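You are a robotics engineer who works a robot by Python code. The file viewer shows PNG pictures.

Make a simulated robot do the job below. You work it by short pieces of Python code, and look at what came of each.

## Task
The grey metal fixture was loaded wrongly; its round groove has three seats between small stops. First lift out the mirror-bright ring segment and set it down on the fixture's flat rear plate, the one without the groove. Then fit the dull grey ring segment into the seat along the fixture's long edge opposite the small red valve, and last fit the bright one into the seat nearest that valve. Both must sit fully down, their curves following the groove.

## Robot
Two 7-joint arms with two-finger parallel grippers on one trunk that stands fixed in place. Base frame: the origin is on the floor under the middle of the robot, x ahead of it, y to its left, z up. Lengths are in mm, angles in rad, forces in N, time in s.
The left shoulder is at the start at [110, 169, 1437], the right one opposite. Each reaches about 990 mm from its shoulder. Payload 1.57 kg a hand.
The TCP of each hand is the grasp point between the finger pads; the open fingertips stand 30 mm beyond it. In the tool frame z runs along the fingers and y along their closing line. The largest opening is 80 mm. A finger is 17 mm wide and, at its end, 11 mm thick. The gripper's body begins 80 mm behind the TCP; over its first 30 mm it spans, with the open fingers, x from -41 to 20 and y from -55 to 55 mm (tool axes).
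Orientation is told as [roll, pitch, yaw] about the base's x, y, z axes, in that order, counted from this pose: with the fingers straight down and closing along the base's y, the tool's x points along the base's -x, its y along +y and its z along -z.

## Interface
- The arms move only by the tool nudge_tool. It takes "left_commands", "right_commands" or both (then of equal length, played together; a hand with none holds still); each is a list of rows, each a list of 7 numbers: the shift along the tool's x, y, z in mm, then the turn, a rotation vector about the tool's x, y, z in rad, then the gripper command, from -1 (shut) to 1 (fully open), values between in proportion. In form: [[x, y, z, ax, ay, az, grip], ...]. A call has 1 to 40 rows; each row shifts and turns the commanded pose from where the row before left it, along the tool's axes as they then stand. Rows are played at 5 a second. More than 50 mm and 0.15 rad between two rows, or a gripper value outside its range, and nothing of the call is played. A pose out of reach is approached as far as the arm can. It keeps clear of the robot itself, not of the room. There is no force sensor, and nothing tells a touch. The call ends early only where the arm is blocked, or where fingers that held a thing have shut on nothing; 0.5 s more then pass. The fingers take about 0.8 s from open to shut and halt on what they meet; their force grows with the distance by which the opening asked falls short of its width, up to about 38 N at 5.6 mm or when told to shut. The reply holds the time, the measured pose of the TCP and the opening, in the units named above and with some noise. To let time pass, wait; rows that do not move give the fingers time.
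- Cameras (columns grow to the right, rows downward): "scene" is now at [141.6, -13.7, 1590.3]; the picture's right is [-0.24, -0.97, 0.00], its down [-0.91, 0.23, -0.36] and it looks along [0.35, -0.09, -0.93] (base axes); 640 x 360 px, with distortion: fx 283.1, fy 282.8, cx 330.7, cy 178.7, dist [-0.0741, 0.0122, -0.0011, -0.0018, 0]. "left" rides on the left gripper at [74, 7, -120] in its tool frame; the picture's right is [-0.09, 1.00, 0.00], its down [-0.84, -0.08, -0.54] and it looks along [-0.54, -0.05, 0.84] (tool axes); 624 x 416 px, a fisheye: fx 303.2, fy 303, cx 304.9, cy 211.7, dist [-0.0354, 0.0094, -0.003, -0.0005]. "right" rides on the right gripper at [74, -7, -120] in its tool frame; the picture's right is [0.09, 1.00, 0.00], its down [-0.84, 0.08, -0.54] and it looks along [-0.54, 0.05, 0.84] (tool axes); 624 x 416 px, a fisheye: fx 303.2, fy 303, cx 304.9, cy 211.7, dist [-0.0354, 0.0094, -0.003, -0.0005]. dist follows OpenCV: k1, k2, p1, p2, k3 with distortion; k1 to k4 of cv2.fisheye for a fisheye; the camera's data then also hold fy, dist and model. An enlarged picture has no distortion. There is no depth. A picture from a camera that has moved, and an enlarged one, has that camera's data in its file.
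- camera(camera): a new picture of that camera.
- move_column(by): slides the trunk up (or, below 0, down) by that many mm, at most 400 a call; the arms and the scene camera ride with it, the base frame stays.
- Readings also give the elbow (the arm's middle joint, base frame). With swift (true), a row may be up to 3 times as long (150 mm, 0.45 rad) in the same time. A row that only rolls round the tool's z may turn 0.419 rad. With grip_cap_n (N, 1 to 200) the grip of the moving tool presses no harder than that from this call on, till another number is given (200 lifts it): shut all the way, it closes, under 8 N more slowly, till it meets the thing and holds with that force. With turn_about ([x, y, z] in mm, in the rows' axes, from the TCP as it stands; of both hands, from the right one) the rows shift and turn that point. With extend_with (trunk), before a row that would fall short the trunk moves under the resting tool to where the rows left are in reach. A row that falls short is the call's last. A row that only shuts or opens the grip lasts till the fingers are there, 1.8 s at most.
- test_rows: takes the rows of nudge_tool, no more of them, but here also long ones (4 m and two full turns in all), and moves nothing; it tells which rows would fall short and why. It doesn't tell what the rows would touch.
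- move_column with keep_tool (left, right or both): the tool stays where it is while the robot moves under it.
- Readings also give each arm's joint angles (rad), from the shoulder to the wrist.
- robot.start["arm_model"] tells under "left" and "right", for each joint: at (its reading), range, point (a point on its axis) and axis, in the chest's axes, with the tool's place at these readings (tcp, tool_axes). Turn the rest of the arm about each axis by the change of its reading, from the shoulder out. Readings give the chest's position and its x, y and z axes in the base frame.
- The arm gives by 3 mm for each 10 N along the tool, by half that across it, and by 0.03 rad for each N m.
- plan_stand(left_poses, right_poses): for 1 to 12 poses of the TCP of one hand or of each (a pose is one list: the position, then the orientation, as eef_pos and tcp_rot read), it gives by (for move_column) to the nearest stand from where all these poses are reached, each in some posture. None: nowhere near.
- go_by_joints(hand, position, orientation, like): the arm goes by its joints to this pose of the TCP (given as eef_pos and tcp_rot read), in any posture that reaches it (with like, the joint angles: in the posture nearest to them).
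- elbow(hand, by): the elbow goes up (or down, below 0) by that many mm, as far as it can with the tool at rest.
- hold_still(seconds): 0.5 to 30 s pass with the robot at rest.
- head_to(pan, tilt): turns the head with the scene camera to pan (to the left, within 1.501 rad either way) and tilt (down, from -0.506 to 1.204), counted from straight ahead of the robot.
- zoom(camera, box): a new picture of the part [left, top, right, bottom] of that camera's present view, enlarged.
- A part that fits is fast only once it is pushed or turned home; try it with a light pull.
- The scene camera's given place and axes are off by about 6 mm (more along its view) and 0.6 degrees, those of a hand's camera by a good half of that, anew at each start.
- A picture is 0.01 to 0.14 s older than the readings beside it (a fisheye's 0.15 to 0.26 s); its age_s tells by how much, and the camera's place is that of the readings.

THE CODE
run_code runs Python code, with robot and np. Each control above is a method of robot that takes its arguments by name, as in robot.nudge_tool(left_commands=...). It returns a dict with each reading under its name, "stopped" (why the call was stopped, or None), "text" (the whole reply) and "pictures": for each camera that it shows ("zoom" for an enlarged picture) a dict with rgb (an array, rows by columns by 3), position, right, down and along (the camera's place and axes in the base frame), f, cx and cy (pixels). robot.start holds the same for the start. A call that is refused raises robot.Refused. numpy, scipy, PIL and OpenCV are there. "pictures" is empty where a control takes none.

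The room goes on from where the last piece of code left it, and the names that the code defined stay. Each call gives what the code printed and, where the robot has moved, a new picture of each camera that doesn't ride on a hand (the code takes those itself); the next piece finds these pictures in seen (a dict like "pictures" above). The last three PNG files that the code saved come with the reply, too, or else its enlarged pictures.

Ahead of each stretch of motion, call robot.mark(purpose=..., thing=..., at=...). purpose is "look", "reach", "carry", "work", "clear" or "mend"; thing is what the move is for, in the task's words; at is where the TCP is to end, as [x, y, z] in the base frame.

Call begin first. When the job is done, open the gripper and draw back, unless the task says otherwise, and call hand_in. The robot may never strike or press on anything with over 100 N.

Request:
begin()

```text
The code runs in /workdir/runs/start0.
time_s: 0.0
left_eef_pos: [669.5, 245.2, 1094.0]
left_tcp_rot: [0.0, 0.003, 0.003]
left_opening: 80.3
left_joint angles: [0.86, 0.518, -0.49, 0.127, -0.014, -0.691, 0.115]
left_elbow: [472.9, 267.1, 1311.4]
right_eef_pos: [640.3, -302.8, 964.2]
right_tcp_rot: [0.0, 0.003, 0.001]
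right_opening: 79.8
right_joint angles: [-0.368, 0.335, 0.48, 0.216, 0.511, -0.675, -0.267]
right_elbow: [451.3, -250.9, 1188.0]
trunk travel left (down, up): [-750.0, 140.0]
chest position: [4.4, 1.1, 1350.9]
chest axes: [[1.0, 0.0004, -0.0033], [-0.0004, 1.0, -0.0002], [0.0033, 0.0002, 1.0]]
head pan, tilt: [-0.244, 1.201]
at 0 s; pictures: scene
```

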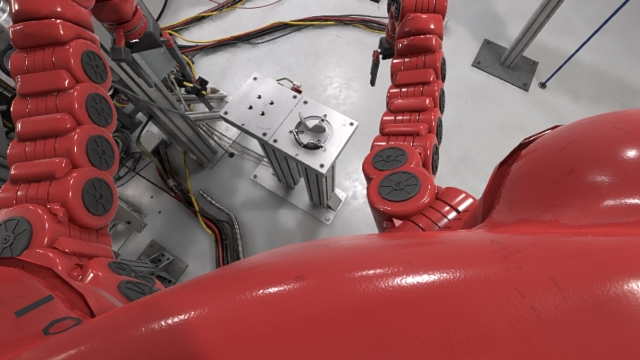

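```python
from PIL import Image
import cv2, json
def save(p,name):
    Image.fromarray(p['rgb']).save(name)
print({k:v for k,v in robot.start.items() if k not in('pictures','text')})
z=robot.zoom(camera='scene',box=[210,60,370,190]); zp=z['pictures']['zoom']; save(zp,'z1.png')
print({k:v for k,v in zp.items() if k!='rgb'}, zp['rgb'].shape)
z=robot.zoom(camera='scene',box=[275,100,350,160]); zp2=z['pictures']['zoom']; save(zp2,'z2.png')
print({k:v for k,v in zp2.items() if k!='rgb'}, zp2['rgb'].shape)
l=robot.camera(camera='left')['pictures']['left']; r=robot.camera(camera='right')['pictures']['right']
Image.fromarray(np.hstack([l['rgb'],r['rgb']])).save('lr.png')
print({k:v for k,v in r.items() if k!='rgb'})
```

```text
{'stopped': None, 'time_s': 0.0, 'left_eef_pos': [669.5, 245.2, 1094.0], 'left_tcp_rot': [0.0, 0.003, 0.003], 'left_opening': 80.3, 'left_joint angles': [0.86, 0.518, -0.49, 0.127, -0.014, -0.691, 0.115], 'left_elbow': [472.9, 267.1, 1311.4], 'right_eef_pos': [640.3, -302.8, 964.2], 'right_tcp_rot': [0.0, 0.003, 0.001], 'right_opening': 79.8, 'right_joint angles': [-0.368, 0.335, 0.48, 0.216, 0.511, -0.675, -0.267], 'right_elbow': [451.3, -250.9, 1188.0], 'trunk travel left (down, up)': [-750.0, 140.0], 'chest position': [4.4, 1.1, 1350.9], 'chest axes': [[1.0, 0.0004, -0.0033], [-0.0004, 1.0, -0.0002], [0.0033, 0.0002, 1.0]], 'head pan, tilt': [-0.244, 1.201], 'arm_model': {'left': {'at': [0.86132, 0.51889, -0.49061, 0.12811, -0.01326, -0.69098, 0.11432], 'range': [[-2.46091, 2.46091], [-0.41888, 0.64577], [-0.62832, 0.62832], [-0.29671, 0.64577], [-2.86234, 2.86234], [-0.68068, 0.68068], [-3.00197, 3.00197]], 'point': [[105.2, 169.1, 85.9], [156.7, 228.4, -78.1], [247.8, 293.0, -79.4], [470.3, 266.7, -36.9], [520.3, 261.0, -9.0], [660.6, 245.0, -37.1],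 [660.9, 245.0, -97.1]], 'axis': [[-0.0033, -0.0002, 1.0], [2.2761, -1.9544, 0.0073], [0.0121, 0.0215, 1.9998], [-0.478, -3.9711, 0.0456], [-0.8684, 0.0989, -0.4859], [-0.3393, -2.9808, -0.0007], [-0.0053, 0.0004, 1.0]], 'slides': [False, False, False, False, False, False, False], 'tcp': [661.7, 245.0, -252.1], 'tool_axes': [[-1.0, -0.001, -0.0053], [-0.001, 1.0, -0.0004], [0.0053, -0.0004, -1.0]]}, 'right': {'at': [-0.36896, 0.33528, 0.47962, 0.21642, 0.51138, -0.67614, -0.26634], 'range': [[-2.46091, 2.46091], [-0.41888, 0.64577], [-0.62832, 0.62832], [-0.29671, 0.64577], [-2.86234, 2.86234], [-0.68068, 0.68068], [-3.00197, 3.00197]], 'point': [[105.2, -169.6, 85.9], [156.9, -149.8, -98.4], [252.2, -141.5, -156.3], [446.3, -252.5, -160.6], [496.0, -266.1, -134.9], [632.4, -303.0, -167.4], [632.8, -303.0, -227.4]], 'axis': [[0.0033, 0.0002, -1.0], [1.0821, -2.798, 0.0032], [-0.9934, -0.3861, -1.6924], [-1.7575, -3.1395, 1.7479], [0.8634, -0.2347, 0.4466], [-0.7853, -2.8954, -0.0032], [0.0053, -0.0003, -1.0]], 'slides': [False, False, False, False, False, False, False], 'tcp': [633.6, -303.1, -382.4], 'tool_axes': [[-1.0, -0.0014, -0.0053], [-0.0014, 1.0, -0.0004], [0.0053, -0.0003, -1.0]]}}}
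{'position': array([ 141.6,  -13.7, 1590.3]), 'right': array([-0.2419, -0.9703,  0.001 ]), 'down': array([-0.9056,  0.2254, -0.3594]), 'along': array([ 0.3485, -0.0878, -0.9332]), 'f': 762.5, 'cx': 432.2, 'cy': 327.3, 'age_s': 0.068} (358, 640, 3)
{'position': array([ 141.6,  -13.7, 1590.3]), 'right': array([-0.2419, -0.9703,  0.001 ]), 'down': array([-0.9056,  0.2254, -0.3594]), 'along': array([ 0.3485, -0.0878, -0.9332]), 'f': 1674.5, 'cx': 428.3, 'cy': 468.9, 'age_s': 0.068} (358, 640, 3)
{'position': array([ 566.8, -310.1, 1084.6]), 'right': array([-0.0951,  0.9955,  0.    ]), 'down': array([0.8371, 0.08  , 0.5412]), 'along': array([ 0.5387,  0.0514, -0.8409]), 'f': 303.2, 'cx': 304.9, 'cy': 211.7, 'fy': 303.0, 'dist': array([-0.0354,  0.0094, -0.003 , -0.0005]), 'model': 'fisheye', 'age_s': 0.223}
at 0 s; pictures: z1.png, z2.png, lr.png
```

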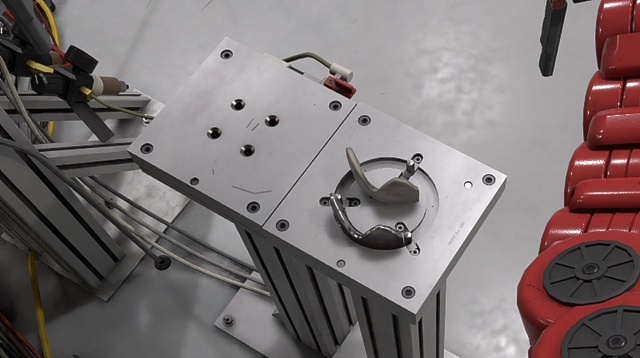

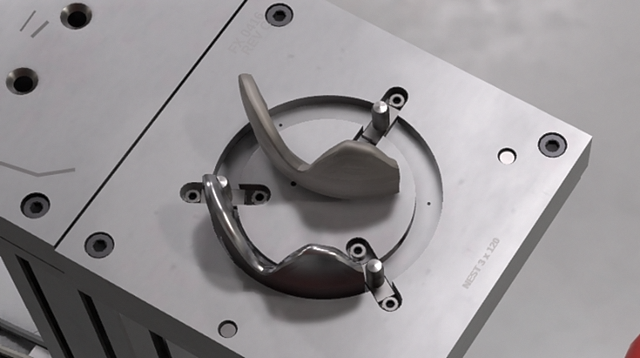

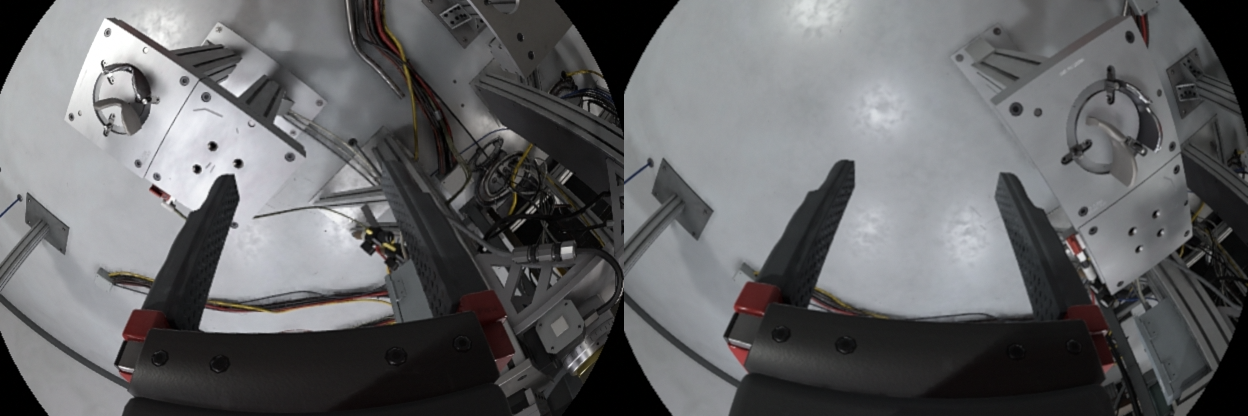

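```python
def Z(cam,box,name=None,scale=1):
    p=robot.zoom(camera=cam,box=box)['pictures']['zoom']
    if name:
        im=Image.fromarray(p['rgb'])
        if scale!=1: im=im.resize((int(im.width*scale),int(im.height*scale)),Image.LANCZOS)
        im.save(name)
    return p
def info(p): print({k:v for k,v in p.items() if k!='rgb'},p['rgb'].shape)
L1=Z('left',[70,50,180,150],'L1.png',2); info(L1)
R1=Z('right',[425,60,565,200],'R1.png',2); info(R1)
S1=Z('scene',[280,105,345,155],'S1.png',2); info(S1)
```

```text
{'position': array([ 596.2,  252. , 1213.6]), 'right': array([ 8.98e-02,  9.96e-01, -1.00e-04]), 'down': array([ 0.8375, -0.0754,  0.5411]), 'along': array([ 0.5389, -0.0487, -0.841 ]), 'f': 833.8, 'cx': 996.7, 'cy': 747.3, 'age_s': 0.216} (624, 624, 3)
{'position': array([ 566.8, -310.1, 1084.6]), 'right': array([-0.0951,  0.9955,  0.    ]), 'down': array([0.8371, 0.08  , 0.5412]), 'along': array([ 0.5387,  0.0514, -0.8409]), 'f': 623.5, 'cx': -262.6, 'cy': 583.3, 'age_s': 0.223} (624, 624, 3)
{'position': array([ 141.6,  -13.7, 1590.3]), 'right': array([-0.2419, -0.9703,  0.001 ]), 'down': array([-0.9056,  0.2254, -0.3594]), 'along': array([ 0.3485, -0.0878, -0.9332]), 'f': 2010.6, 'cx': 449.7, 'cy': 527.0, 'age_s': 0.068} (358, 640, 3)
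at 0 s; pictures: L1.png, R1.png, S1.png
```

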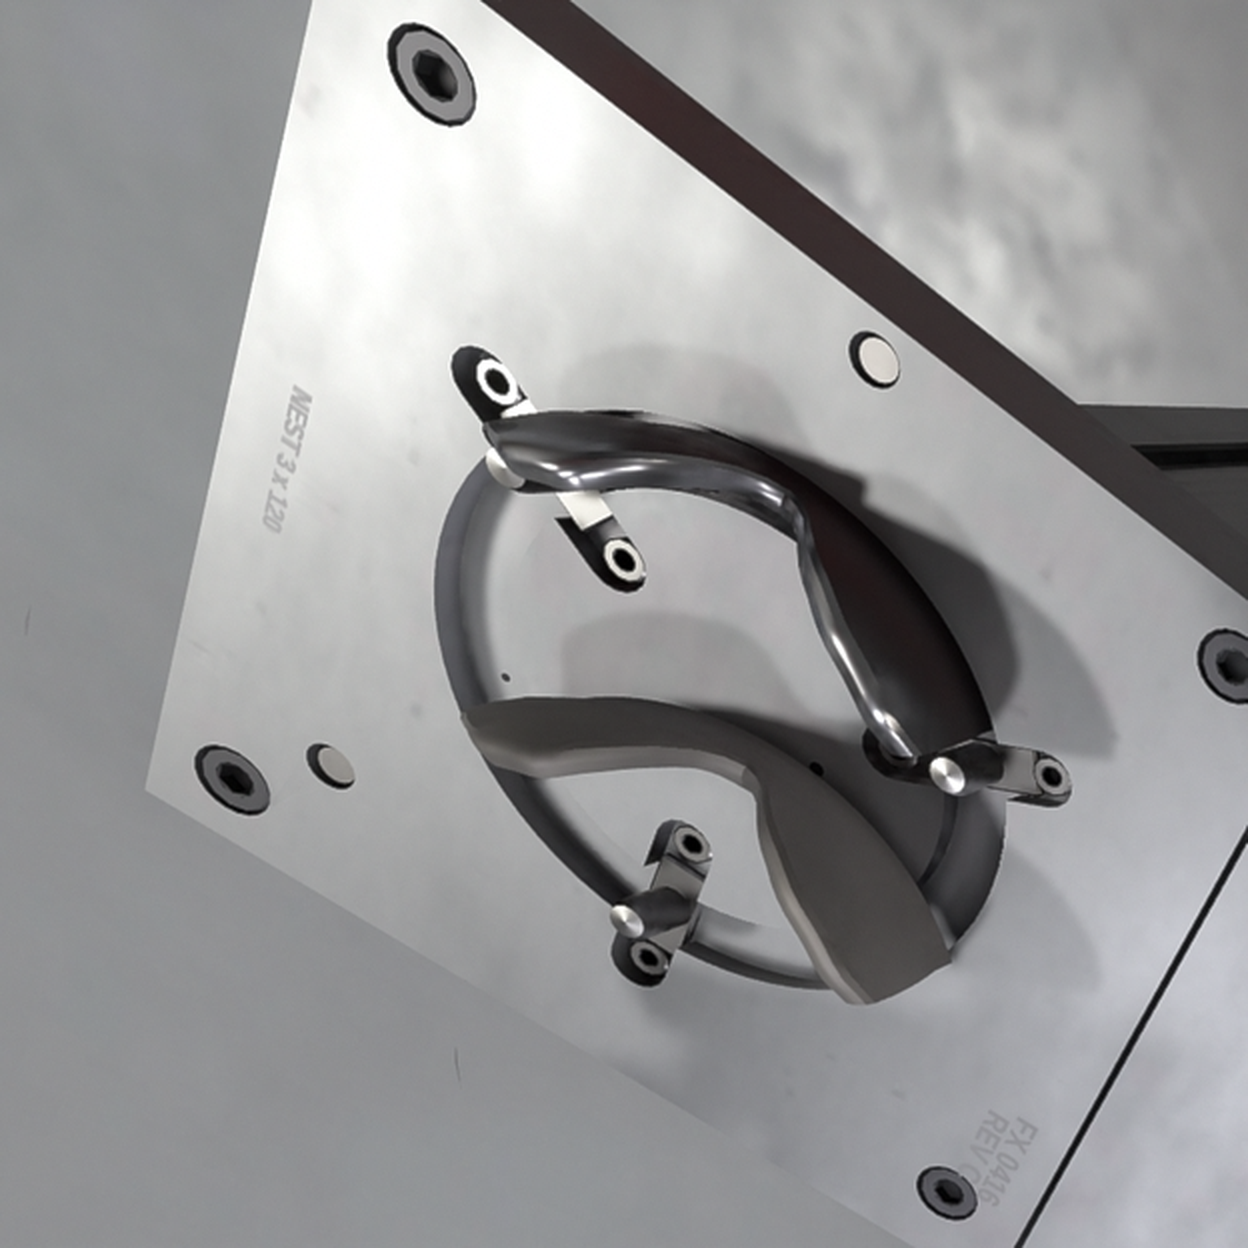

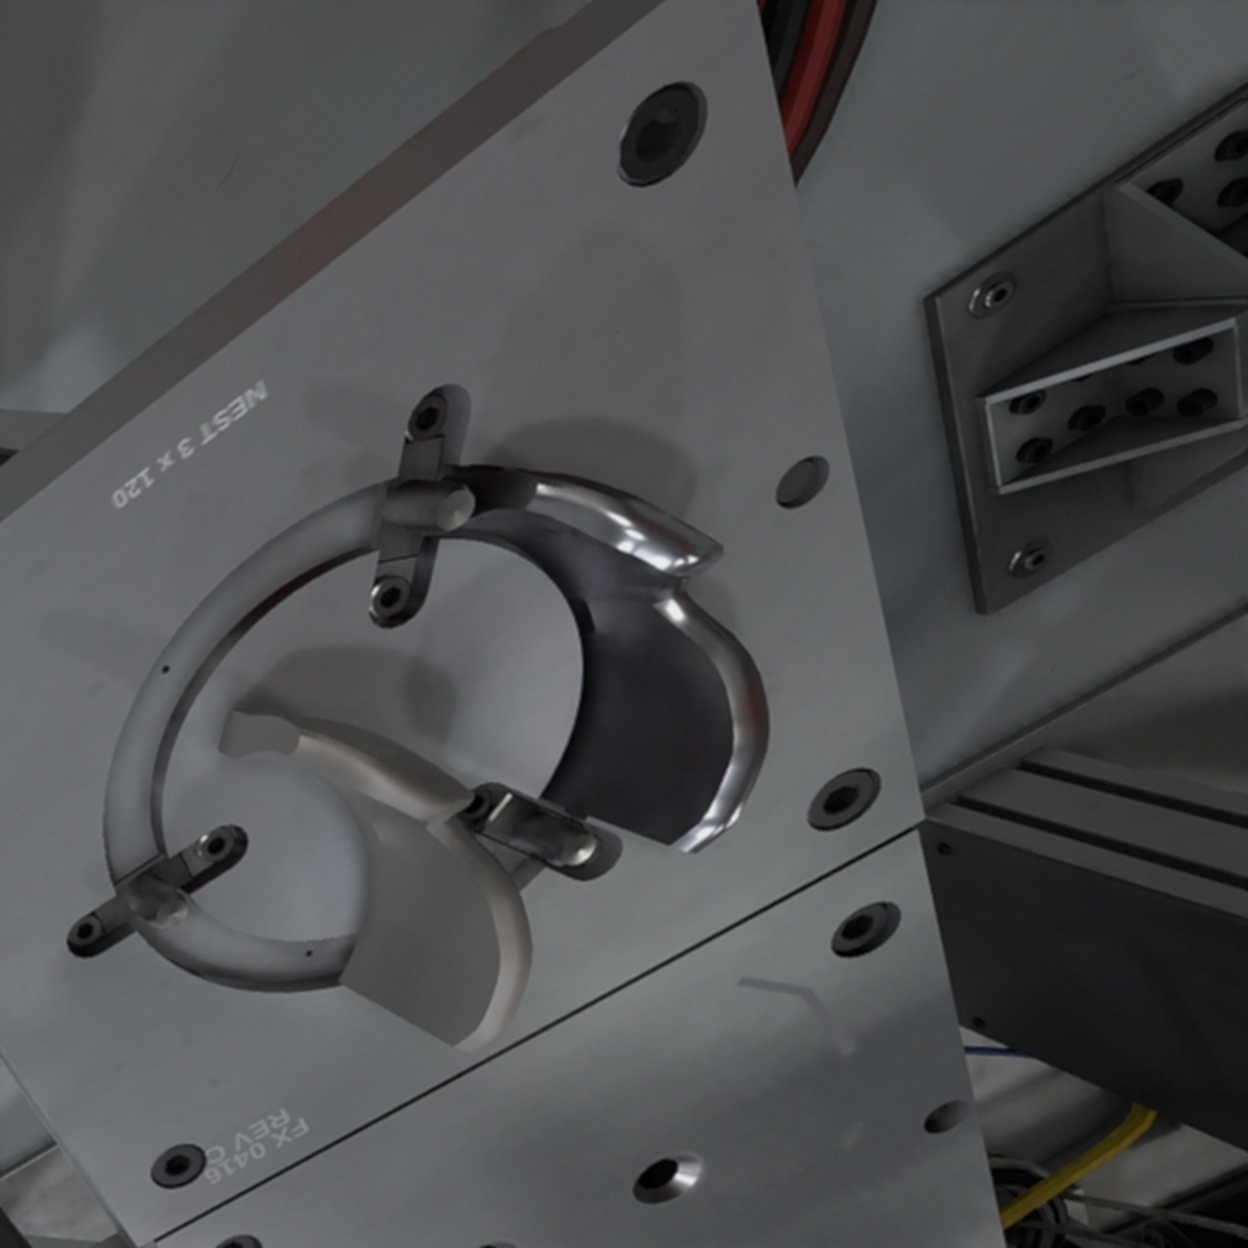

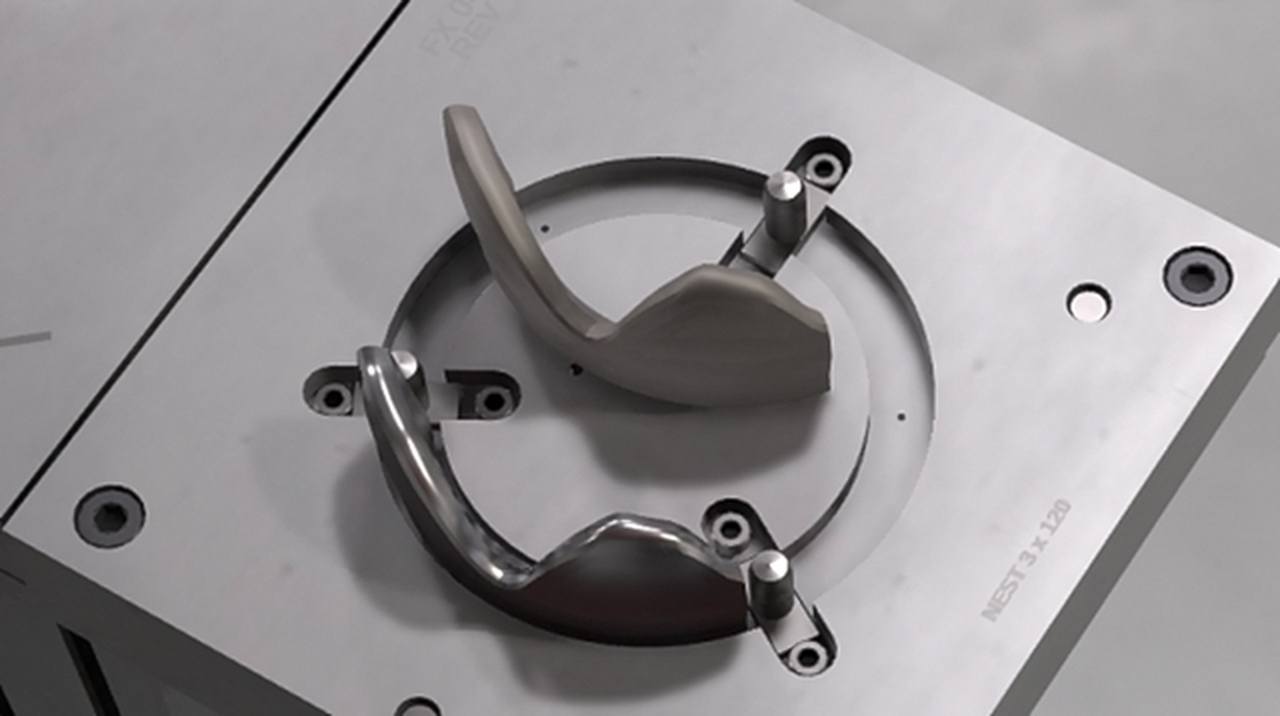

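```python
from scipy.spatial.transform import Rotation as Rot
from scipy.optimize import least_squares
def camR(p):
    M=np.array([p['right'],p['down'],p['along']],float).T
    U,_,Vt=np.linalg.svd(M); return U@Vt
def ray(p,uv,s=1):
    u=(uv[0]+.5)/s-.5; v=(uv[1]+.5)/s-.5
    d=camR(p)@np.array([(u-p['cx'])/p['f'],(v-p['cy'])/p['f'],1]); return np.array(p['position'],float),d/np.linalg.norm(d)
def proj(p,X,s=1):
    X=np.atleast_2d(X); c=(X-np.array(p['position']))@camR(p)
    uv=np.stack([c[:,0]/c[:,2]*p['f']+p['cx'],c[:,1]/c[:,2]*p['f']+p['cy']],1)
    return (uv+.5)*s-.5
def tri(rays):
    A=np.zeros((3,3));b=np.zeros(3)
    for o,d in rays:
        M=np.eye(3)-np.outer(d,d);A+=M;b+=M@o
    X=np.linalg.solve(A,b)
    return X,[float(np.linalg.norm(np.cross(X-o,d))) for o,d in rays]
def onz(p,uv,z,s=1):
    o,d=ray(p,uv,s); return o+d*(z-o[2])/d[2]
obs={'A':{'S':(1198,276),'L':(233,779)},
'B':{'S':(110,516),'L':(1234,665),'R':(843,798)},
'D':{'L':(431,74),'R':(661,133)},
'E':{'L':(947,1192),'R':(178,1165)},
't1':{'S':(785,186),'L':(626,919),'R':(174,909)},
't2':{'S':(770,566),'R':(457,507)},
't3':{'S':(402,362),'L':(946,774),'R':(580,847)},
'o1':{'S':(825,168),'L':(648,959),'R':(86,931)},
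'i1':{'L':(690,843),'R':(217,845)},
'o2':{'S':(808,658),'L':(497,380),'R':(428,415)},
'i2':{'S':(730,527),'L':(623,561),'R':(389,598)},
'o3':{'S':(333,399),'L':(1051,776)},
'i3':{'S':(494,401),'R':(478,803)},
'h1':{'S':(545,229),'R':(309,953)},
'h2':{'S':(901,416),'L':(505,677),'R':(165,669)}}
C={'S':S1,'L':L1,'R':R1}
np.set_printoptions(precision=2,suppress=True,linewidth=160)
for k,o in obs.items():
    X,e=tri([ray(C[c],uv,2) for c,uv in o.items()]); print(k,X,np.array(e))
```

```text
A [ 633.47 -211.28  749.02] [0.95 0.95]
B [629.29  57.51 754.56] [2.75 2.13 1.47]
D [504.37 -71.72 754.49] [0.49 0.49]
E [756.92 -70.21 754.88] [0.58 0.58]
t1 [ 671.55 -114.99  767.31] [3.32 2.24 2.17]
t2 [571.83 -90.48 771.28] [0.92 0.92]
t3 [645.38 -16.79 767.76] [3.09 2.33 1.87]
o1 [ 684.99 -127.54  751.39] [3.52 2.16 2.25]
i1 [657.71 -98.39 751.28] [0.51 0.51]
o2 [556.26 -93.4  750.69] [2.47 1.73 1.56]
i2 [593.92 -83.59 751.03] [2.45 1.68 1.5 ]
o3 [652.34  -1.19 745.88] [1.17 1.17]
i3 [637.71 -38.74 756.87] [0.62 0.62]
h1 [683.87 -60.73 752.84] [0.68 0.68]
h2 [ 615.61 -130.05  747.  ] [2.88 1.8  1.83]
at 0 s; pictures: none, as the robot has not moved
```

```python
for i in range(4):
    r=robot.camera(camera='right'); print({k:v for k,v in r.items() if k not in('pictures','text')}, r['pictures']['right']['position'])
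print(r['text'])
def ortho(p,z,c,half,res):
    n=int(2*half/res); g=(np.arange(n)-(n-1)/2)*res
    # image up = +x, image left = +y
    XX,YY=np.meshgrid(c[0]-g,c[1]-g,indexing='ij')
    uv=proj(p,np.stack([XX.ravel(),YY.ravel(),np.full(XX.size,z)],1)).astype(np.float32)
    return cv2.remap(p['rgb'],uv[:,0].reshape(n,n),uv[:,1].reshape(n,n),cv2.INTER_CUBIC)
S0=Z('scene',[215,65,365,180],'S0.png',2)
L0=Z('left',[140,70,315,245],'L0.png',2)
R0=Z('right',[430,160,580,300],'R0.png',2)
```

```text
{'stopped': None, 'taken': ''} [ 566.8 -310.1 1084.6]
{'stopped': None, 'taken': ''} [ 566.8 -310.1 1084.6]
{'stopped': None, 'taken': ''} [ 566.8 -310.1 1084.6]
{'stopped': None, 'taken': ''} [ 566.8 -310.1 1084.6]
taken
at 0 s; pictures: S0.png, L0.png, R0.png
```

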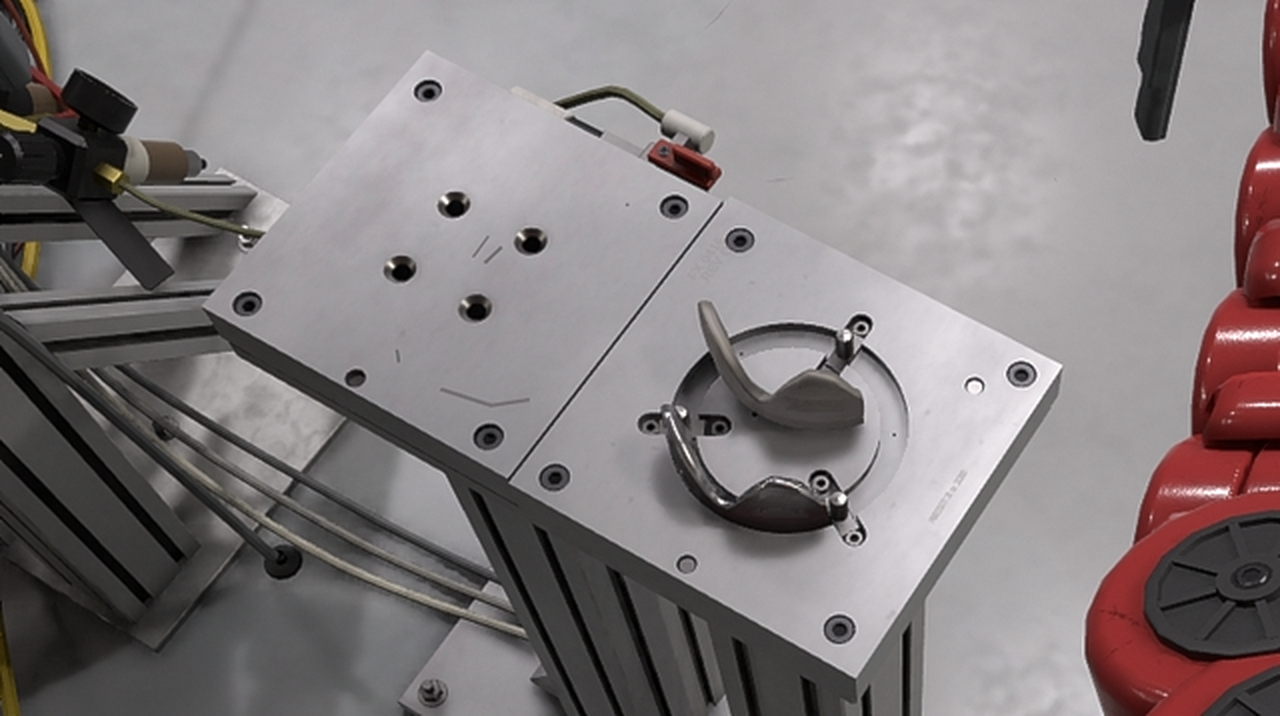

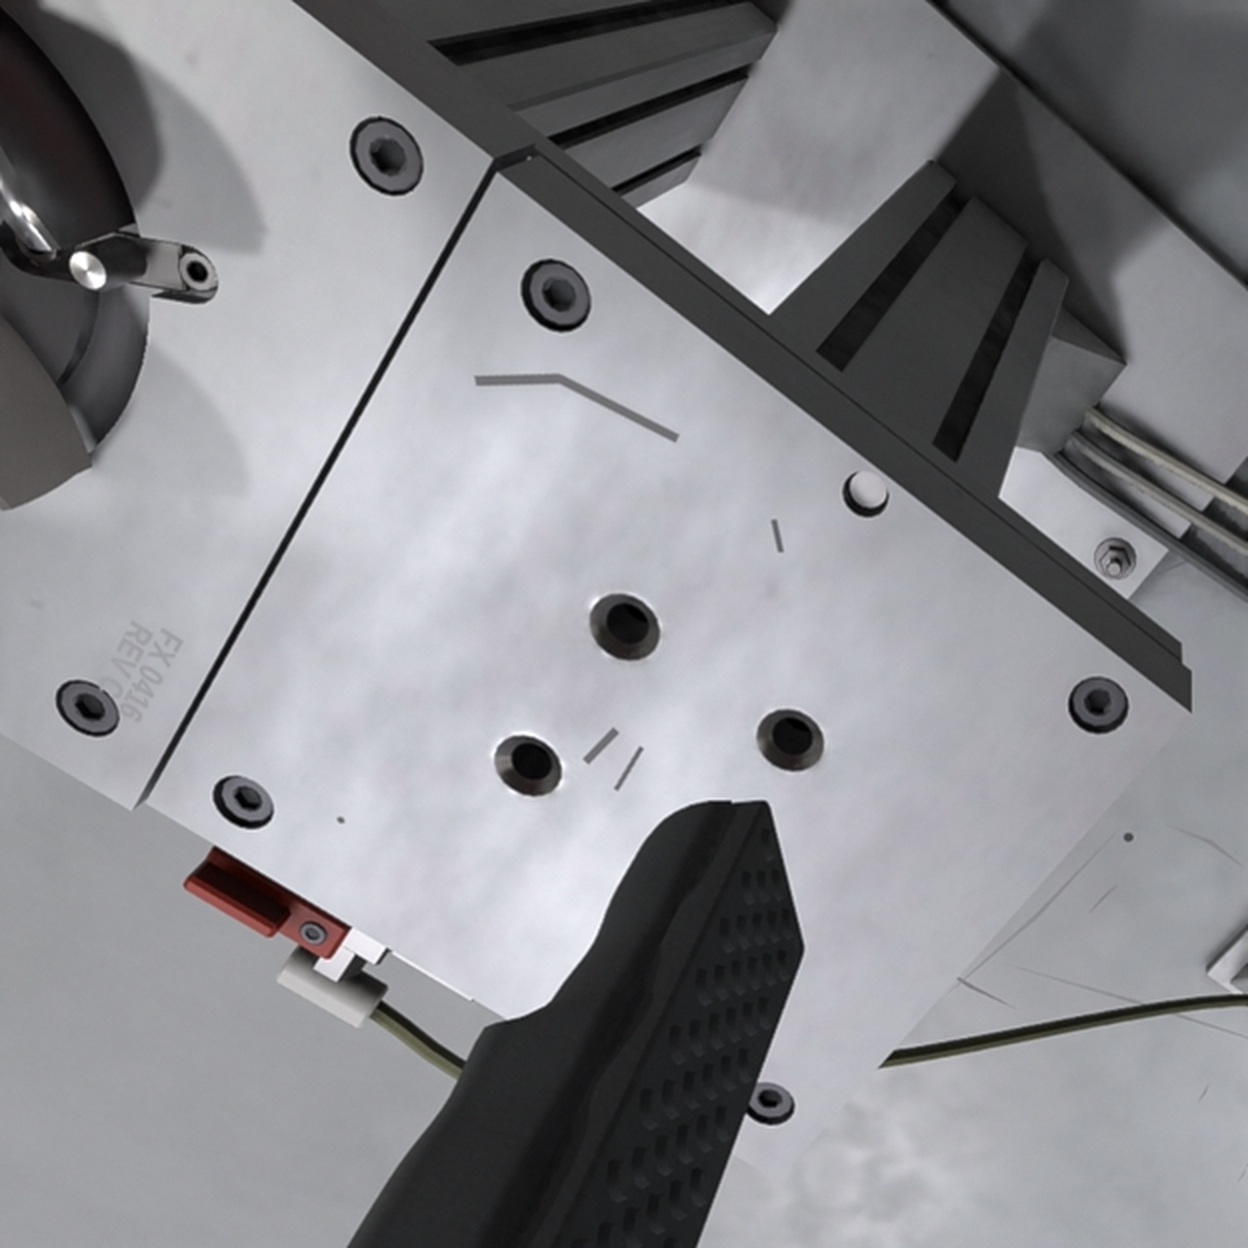

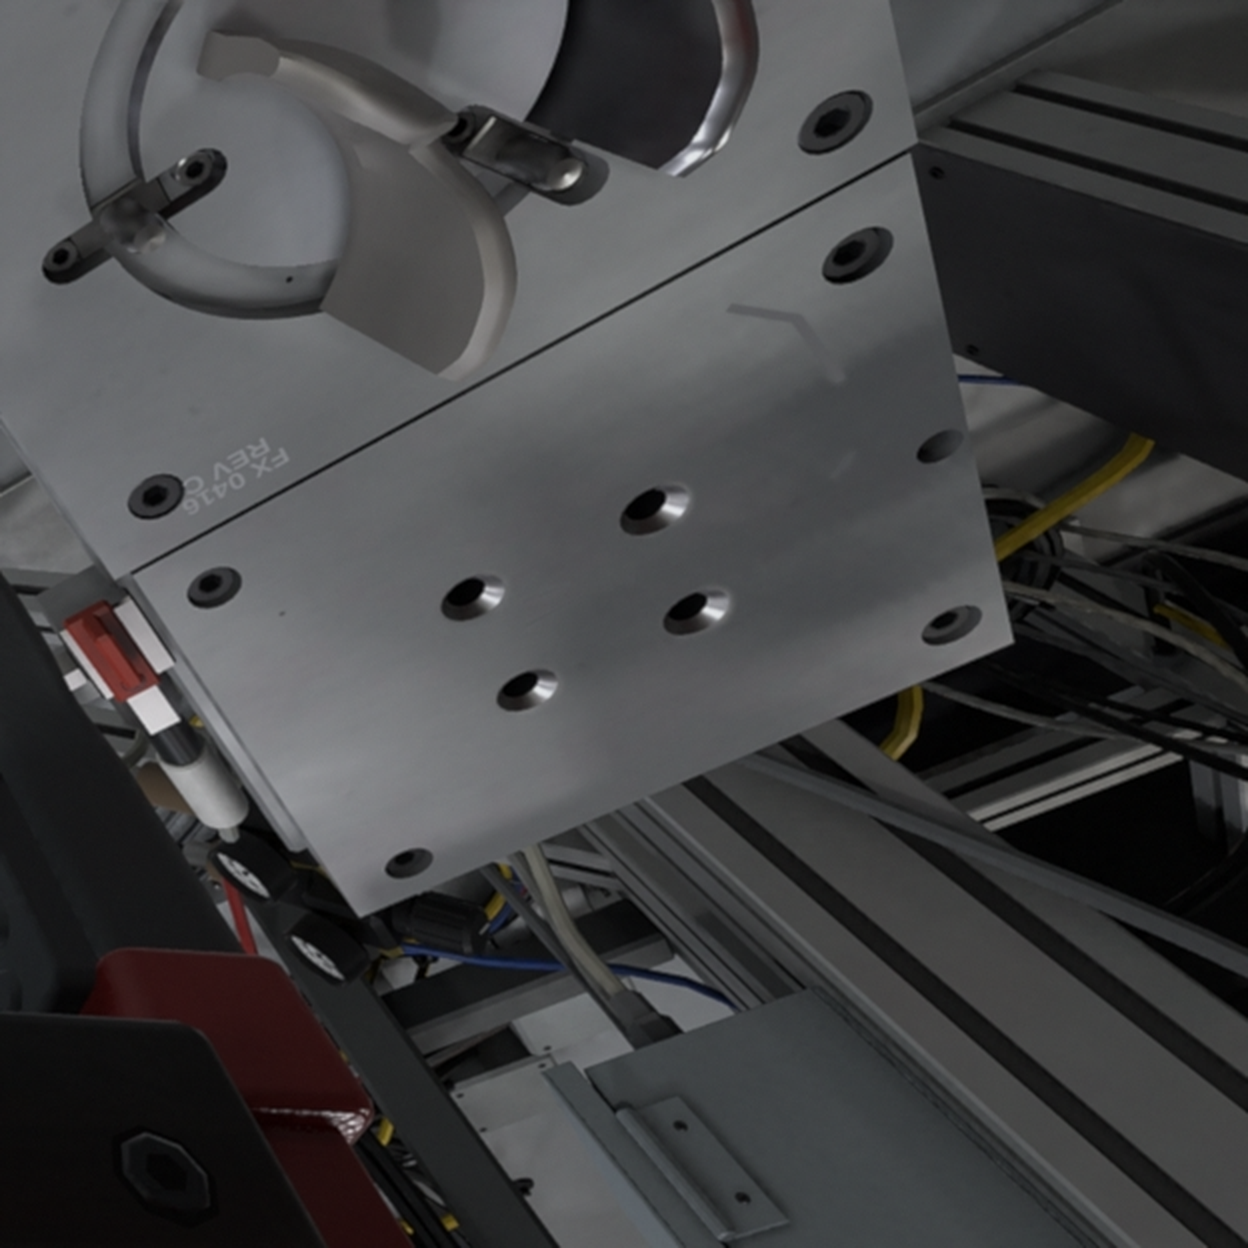

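```python
O=[]  # (view key, picture, name, uv, scale)
for k,o in obs.items():
    for c,uv in o.items(): O.append((c,C[c],k,uv,2))
for c,p,dd in [('S',S0,dict(A=(1021,374),B=(554,477),D=(839,628),E=(739,240),F=(488,436),G=(674,206),H=(247,303),I=(427,90),k1=(475,307),k2=(530,241),k3=(400,268),k4=(454,204))),
 ('L',L0,dict(B=(386,155),E=(87,707),F=(556,294),G=(243,801),H=(1098,704),I=(770,1103),k1=(624,626),k2=(528,765),k3=(790,739))),
 ('R',R0,dict(B=(835,122),E=(155,496),F=(857,254),G=(214,587),H=(950,624),I=(409,862),k1=(655,508),k2=(473,596),k3=(696,611),k4=(527,690)))]:
    for k,uv in dd.items(): O.append((c,p,k,uv,2))
def corr(p,d):
    R=camR(p); q=dict(p); q['position']=np.array(p['position'])+R@d[:3]
    R2=R@Rot.from_rotvec(d[3:]).as_matrix(); q['right'],q['down'],q['along']=R2.T; return q
names=sorted({o[2] for o in O}); planar=list('ABDEFGHI')+['k1','k2','k3','k4']
X0=np.array([tri([ray(o[1],o[3],o[4]) for o in O if o[2]==n])[0] for n in names])
ck=['S','L','R']; sig={'S':[4,4,7]+[.007]*3,'L':[2.5]*3+[.004]*3,'R':[2.5]*3+[.004]*3}
def res(x):
    d={c:x[6*i:6*i+6] for i,c in enumerate(ck)}; zp=x[18]; X=x[19:].reshape(-1,3); r=[]
    for c,p,n,uv,s in O: r+=list((proj(corr(p,d[c]),X[names.index(n)],s)[0]-uv)/(1.0 if n in planar else 2))
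    for c in ck: r+=list(d[c]/np.array(sig[c]))
    for n in planar: r.append((X[names.index(n),2]-zp)/.2)
    return np.array(r)
sol=least_squares(res,np.r_[np.zeros(18),754,X0.ravel()],x_scale='jac')
dC={c:sol.x[6*i:6*i+6] for i,c in enumerate(ck)}; ZP=sol.x[18]; P=dict(zip(names,sol.x[19:].reshape(-1,3)))
print(np.sqrt(np.mean(sol.fun**2)),ZP)
for c in ck: print(c,dC[c][:3],np.degrees(dC[c][3:]))
for n in names: print(n,P[n])
cen=(P['t1']+P['t2']+P['t3'])/3; print(cen,(P['o1']+P['o2']+P['o3'])/3,(P['A']+P['B']+P['D']+P['E'])/4)
for n in ['t1','t2','t3','o1','o2','o3','i1','i2','i3','h1','h2','A','B','D','E']:
    v=P[n]-cen; print(n,np.hypot(*v[:2]),np.degrees(np.arctan2(v[1],v[0])))
ims=[ortho(corr(C[c],dC[c]),ZP,cen,90,.2) for c in ck]
for c,im in zip(ck,ims): Image.fromarray(im).save(f'o{c}.png')
```

```text
0.43114969515078433 756.0421822144742
S [-1.27  0.22  2.54] [-0.01 -0.15 -0.3 ]
L [ 0.19 -0.68 -0.09] [ 0.06 -0.13 -0.04]
R [-0.76  0.66 -0.32] [0.16 0.08 0.16]
A [ 630.89 -205.05  756.  ]
B [628.4   59.07 755.92]
D [503.77 -71.62 756.11]
E [755.91 -70.84 755.98]
F [662.08  90.11 755.98]
G [787.73 -38.39 756.07]
H [780.23 210.   755.97]
I [905.67  89.46 756.  ]
h1 [686.08 -56.26 747.88]
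h2 [ 614.92 -128.18  748.19]
i1 [656.8  -98.76 752.55]
i2 [593.22 -81.81 752.2 ]
i3 [639.01 -34.48 753.06]
k1 [746.09  84.8  756.17]
k2 [783.77  46.82 756.09]
k3 [782.73 122.58 756.12]
k4 [819.98  86.24 756.08]
o1 [ 684.22 -125.64  752.26]
o2 [555.63 -91.58 751.99]
o3 [649.28   2.33 751.93]
t1 [ 670.87 -113.04  768.15]
t2 [572.48 -86.9  768.33]
t3 [644.62 -14.93 768.69]
[629.32 -71.62 768.39] [629.71 -71.63 752.06] [629.74 -72.11 756.  ]
t1 58.667517166361506 -44.91088258256655
t2 58.85701511014468 -164.96057804524924
t3 58.71835098234896 74.90409526380843
o1 77.01619363713054 -44.53632815279567
o2 76.34964882044865 -164.8496558195846
o3 76.6012001300712 74.8994957706392
i1 38.61737125450741 -44.640755268821785
i2 37.51288319020471 -164.23599398838
i3 38.3791833024967 75.3872014585665
h1 58.79702277704909 15.148113131807227
h2 58.3658814464046 -104.2876419404466
A 133.43182592174455 -89.32664066912912
B 130.69149289251328 90.40519688096454
D 125.55001659638536 179.99865792134503
E 126.58968457167079 0.3532584738639355
at 0 s; pictures: oS.png, oL.png, oR.png
```

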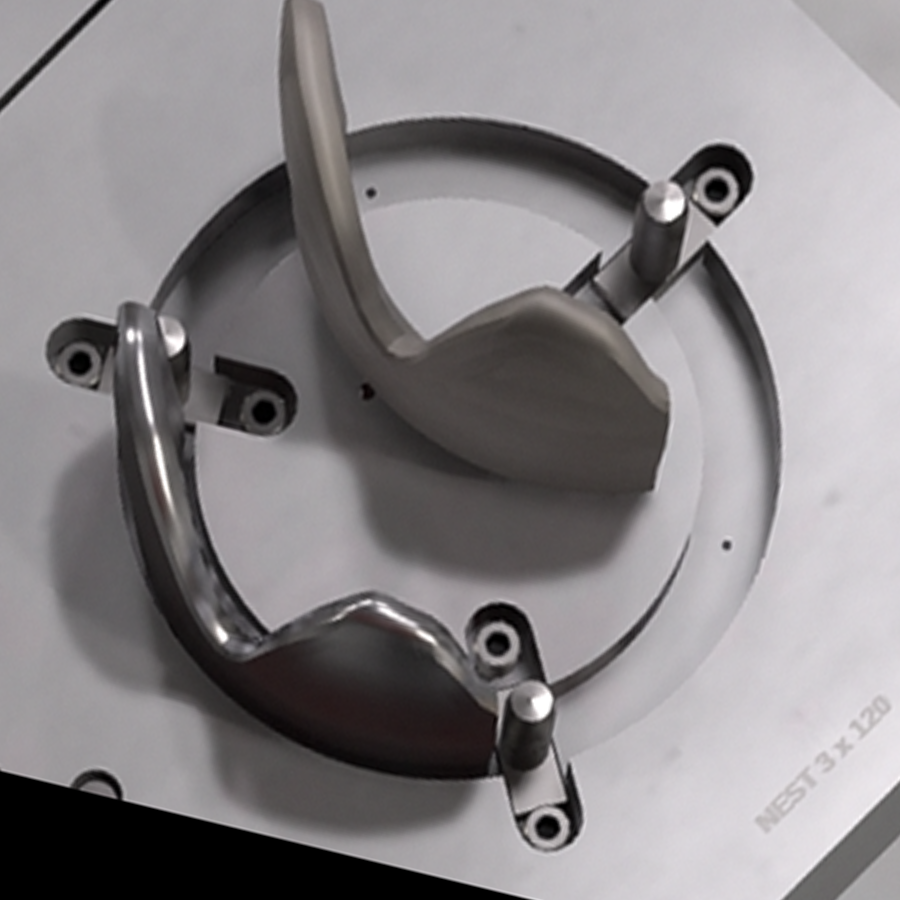

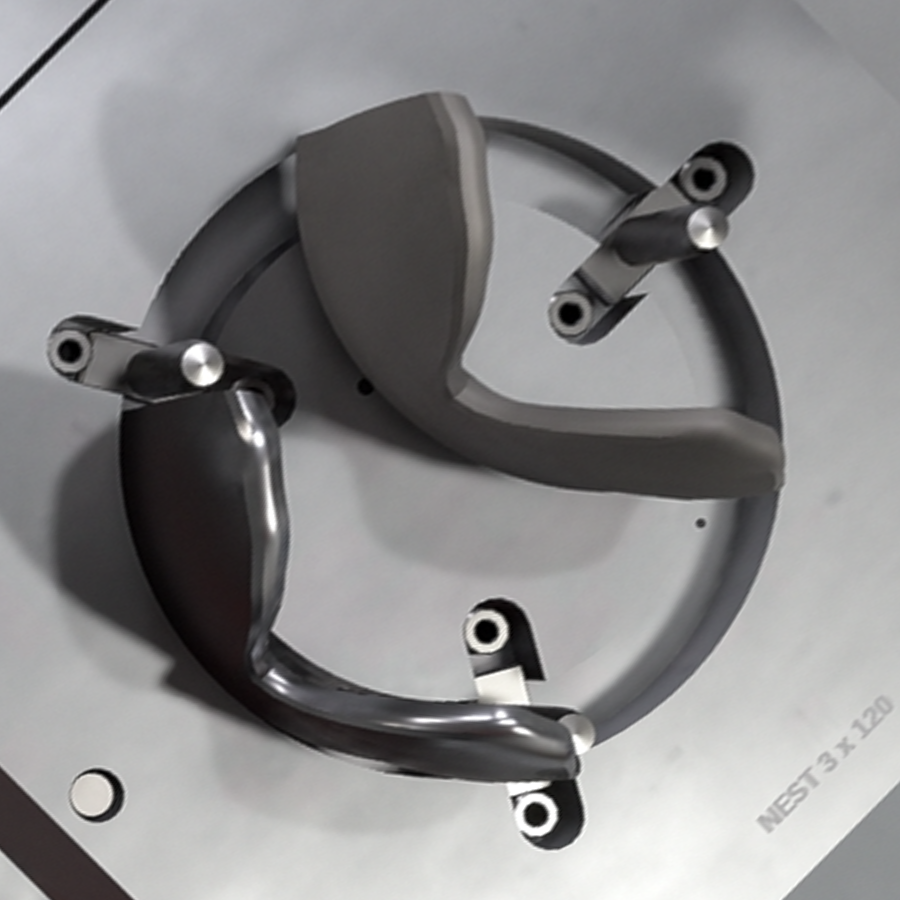

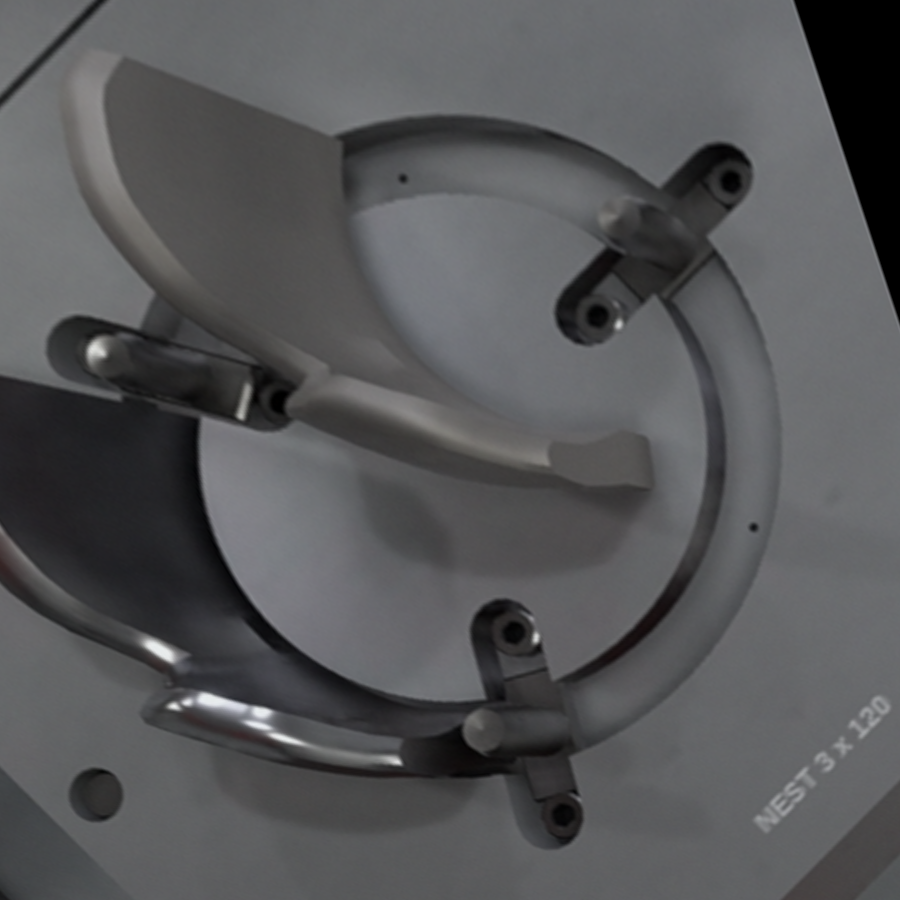

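```python
def o2b(u,v,c=cen,res=.2,n=900): return np.array([c[0]-(v-(n-1)/2)*res,c[1]-(u-(n-1)/2)*res,ZP])
outer=np.array([o2b(*q) for q in [(652,490),(600,490),(550,485),(500,471),(450,448),(298,135),(297,200),(305,260),(325,315),(360,372),(400,415)]])
s=least_squares(lambda x:np.hypot(*(outer[:,:2]-x[:2]).T)-x[2],[680,-100,64]); print(s.x,s.fun)
dc=s.x[:2]
for q in [(652,490),(298,135),(343,137),(647,435)]:
    v=o2b(*q)[:2]-dc; print(q,np.hypot(*v),np.degrees(np.arctan2(v[1],v[0])))
def tri_o(d):
    rs=[]
    for c,q in d.items():
        o=corr(C[c],dC[c])['position']; v=o2b(*q)-o; rs.append((o,v/np.linalg.norm(v)))
    return tri(rs)
for nm,d in dict(notch={'S':(408,348),'L':(455,385),'R':(315,378)},endtop={'S':(662,395),'L':(780,455),'R':(550,460)},bn={'S':(240,645),'L':(265,670),'R':(180,672)}).items():
    X,e=tri_o(d); v=X[:2]-(dc if nm!='bn' else cen[:2]); print(nm,X,e,X[2]-ZP,np.hypot(*v),np.degrees(np.arctan2(v[1],v[0])))
# unwrap on cylinder
def unwrap(p,c,r,a0,a1,z0,z1,res=.15):
    a=np.radians(np.linspace(a0,a1,int(np.radians(a1-a0)*r/res))); z=np.arange(z1,z0,-res)
    A,ZZ=np.meshgrid(a,z); X=np.stack([c[0]+r*np.cos(A.ravel()),c[1]+r*np.sin(A.ravel()),ZZ.ravel()],1)
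    uv=proj(p,X).astype(np.float32); return cv2.remap(p['rgb'],uv[:,0].reshape(A.shape),uv[:,1].reshape(A.shape),cv2.INTER_CUBIC)
Image.fromarray(np.vstack([unwrap(corr(C[c],dC[c]),dc,58.5,65,205,ZP-5,ZP+65) for c in ck])).save('uw.png')
for h in ['left','right']:
    poses=[[588,-30,790,0,0,np.radians(45)],[588,-30,880,0,0,np.radians(45)],[720,90,790,0,0,np.radians(45)],[645,-62,790,0,0,np.radians(45)],[686,-56,785,0,0,np.radians(-75)],[686,-56,880,0,0,np.radians(-75)]]
    print(h,robot.plan_stand(**{h+'_poses':poses})['text'])
```

```text
[ 683.29 -103.     62.3 ] [ 0.43 -0.22 -0.2  -0.27 -0.19  0.02 -0.29  0.08  0.14  0.21  0.3 ]
(652, 490) 62.731801439215324 -171.6349918157652
(298, 135) 62.31780211881959 81.7560994799093
(343, 137) 53.3609471572142 80.7954666145126
(647, 435) 51.70695657891754 -170.95803963961728
notch [639.5  -60.74 774.09] [1.680707879738688, 1.1478096929260122, 1.1345861648020936] 18.05222583945374 60.845460359466664 136.01853278588686
endtop [ 623.62 -111.23  785.51] [1.0892882606132475, 2.658019036089483, 1.7414156816452264] 29.464830354968967 60.229178405728476 -172.14676876834915
bn [584.68 -28.48 767.05] [1.07337157621152, 0.9664103848695959, 0.8555882242457737] 11.012430441740776 62.07896434684324 135.97794570807588
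left by: None
right by: None
at 0 s; pictures: scene, uw.png
```

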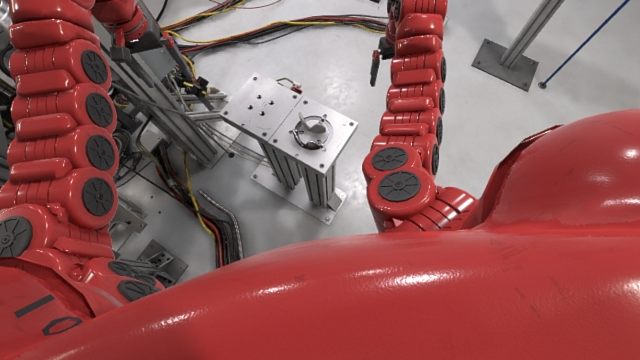

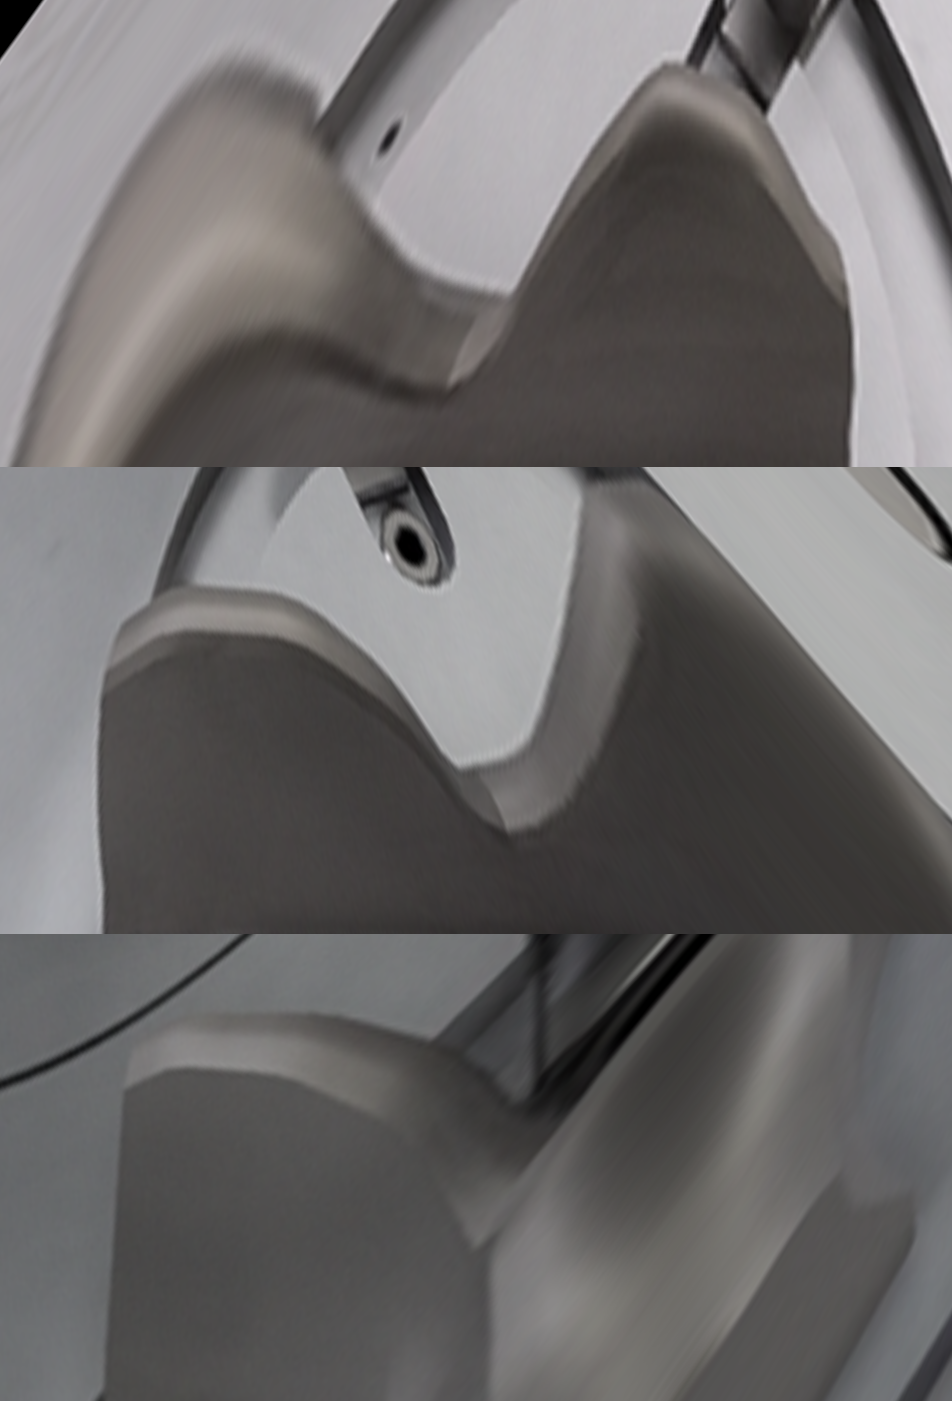

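```python
for h in ['left','right']:
    for ps in poses:
        print(h,ps,robot.plan_stand(**{h+'_poses':[ps]})['text'])
def fish(p,X):
    c=(np.atleast_2d(X)-p['position'])@camR(p); r=np.hypot(c[:,0],c[:,1]); th=np.arctan2(r,c[:,2]); k=[-0.0354,0.0094,-0.003,-0.0005]
    td=th*(1+k[0]*th**2+k[1]*th**4+k[2]*th**6+k[3]*th**8)
    return np.stack([304.9+303.2*td*c[:,0]/r,211.7+303*td*c[:,1]/r],1)
R2=Z('right',[455,110,525,190],'R2.png',2); info(R2)
R3=Z('right',[482,78,548,155],'R3.png',2); info(R3)
L2=Z('left',[88,58,158,140],'L2.png',2); info(L2)
```

```text
left [588, -30, 790, 0, 0, np.float64(0.7853981633974483)] by: -100.0
left [588, -30, 880, 0, 0, np.float64(0.7853981633974483)] by: 0.0
left [720, 90, 790, 0, 0, np.float64(0.7853981633974483)] by: -300.0
left [645, -62, 790, 0, 0, np.float64(0.7853981633974483)] by: -300.0
left [686, -56, 785, 0, 0, np.float64(-1.3089969389957472)] by: -300.0
left [686, -56, 880, 0, 0, np.float64(-1.3089969389957472)] by: -200.0
right [588, -30, 790, 0, 0, np.float64(0.7853981633974483)] by: -100.0
right [588, -30, 880, 0, 0, np.float64(0.7853981633974483)] by: 0.0
right [720, 90, 790, 0, 0, np.float64(0.7853981633974483)] by: None
right [645, -62, 790, 0, 0, np.float64(0.7853981633974483)] by: -200.0
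right [686, -56, 785, 0, 0, np.float64(-1.3089969389957472)] by: -300.0
right [686, -56, 880, 0, 0, np.float64(-1.3089969389957472)] by: -200.0
{'position': array([ 566.8, -310.1, 1084.6]), 'right': array([-0.1,  1. ,  0. ]), 'down': array([0.84, 0.08, 0.54]), 'along': array([ 0.54,  0.05, -0.84]), 'f': 1487.4, 'cx': -812.9, 'cy': 702.6, 'age_s': 0.223} (624, 624, 3)
{'position': array([ 566.8, -310.1, 1084.6]), 'right': array([-0.1,  1. ,  0. ]), 'down': array([0.84, 0.08, 0.54]), 'along': array([ 0.54,  0.05, -0.84]), 'f': 1205.1, 'cx': -821.3, 'cy': 841.1, 'age_s': 0.223} (624, 624, 3)
{'position': array([ 596.2,  252. , 1213.6]), 'right': array([ 0.09,  1.  , -0.  ]), 'down': array([ 0.84, -0.08,  0.54]), 'along': array([ 0.54, -0.05, -0.84]), 'f': 1296.8, 'cx': 1329.5, 'cy': 955.5, 'age_s': 0.216} (624, 624, 3)
at 0 s; pictures: scene, R2.png, R3.png, L2.png
```

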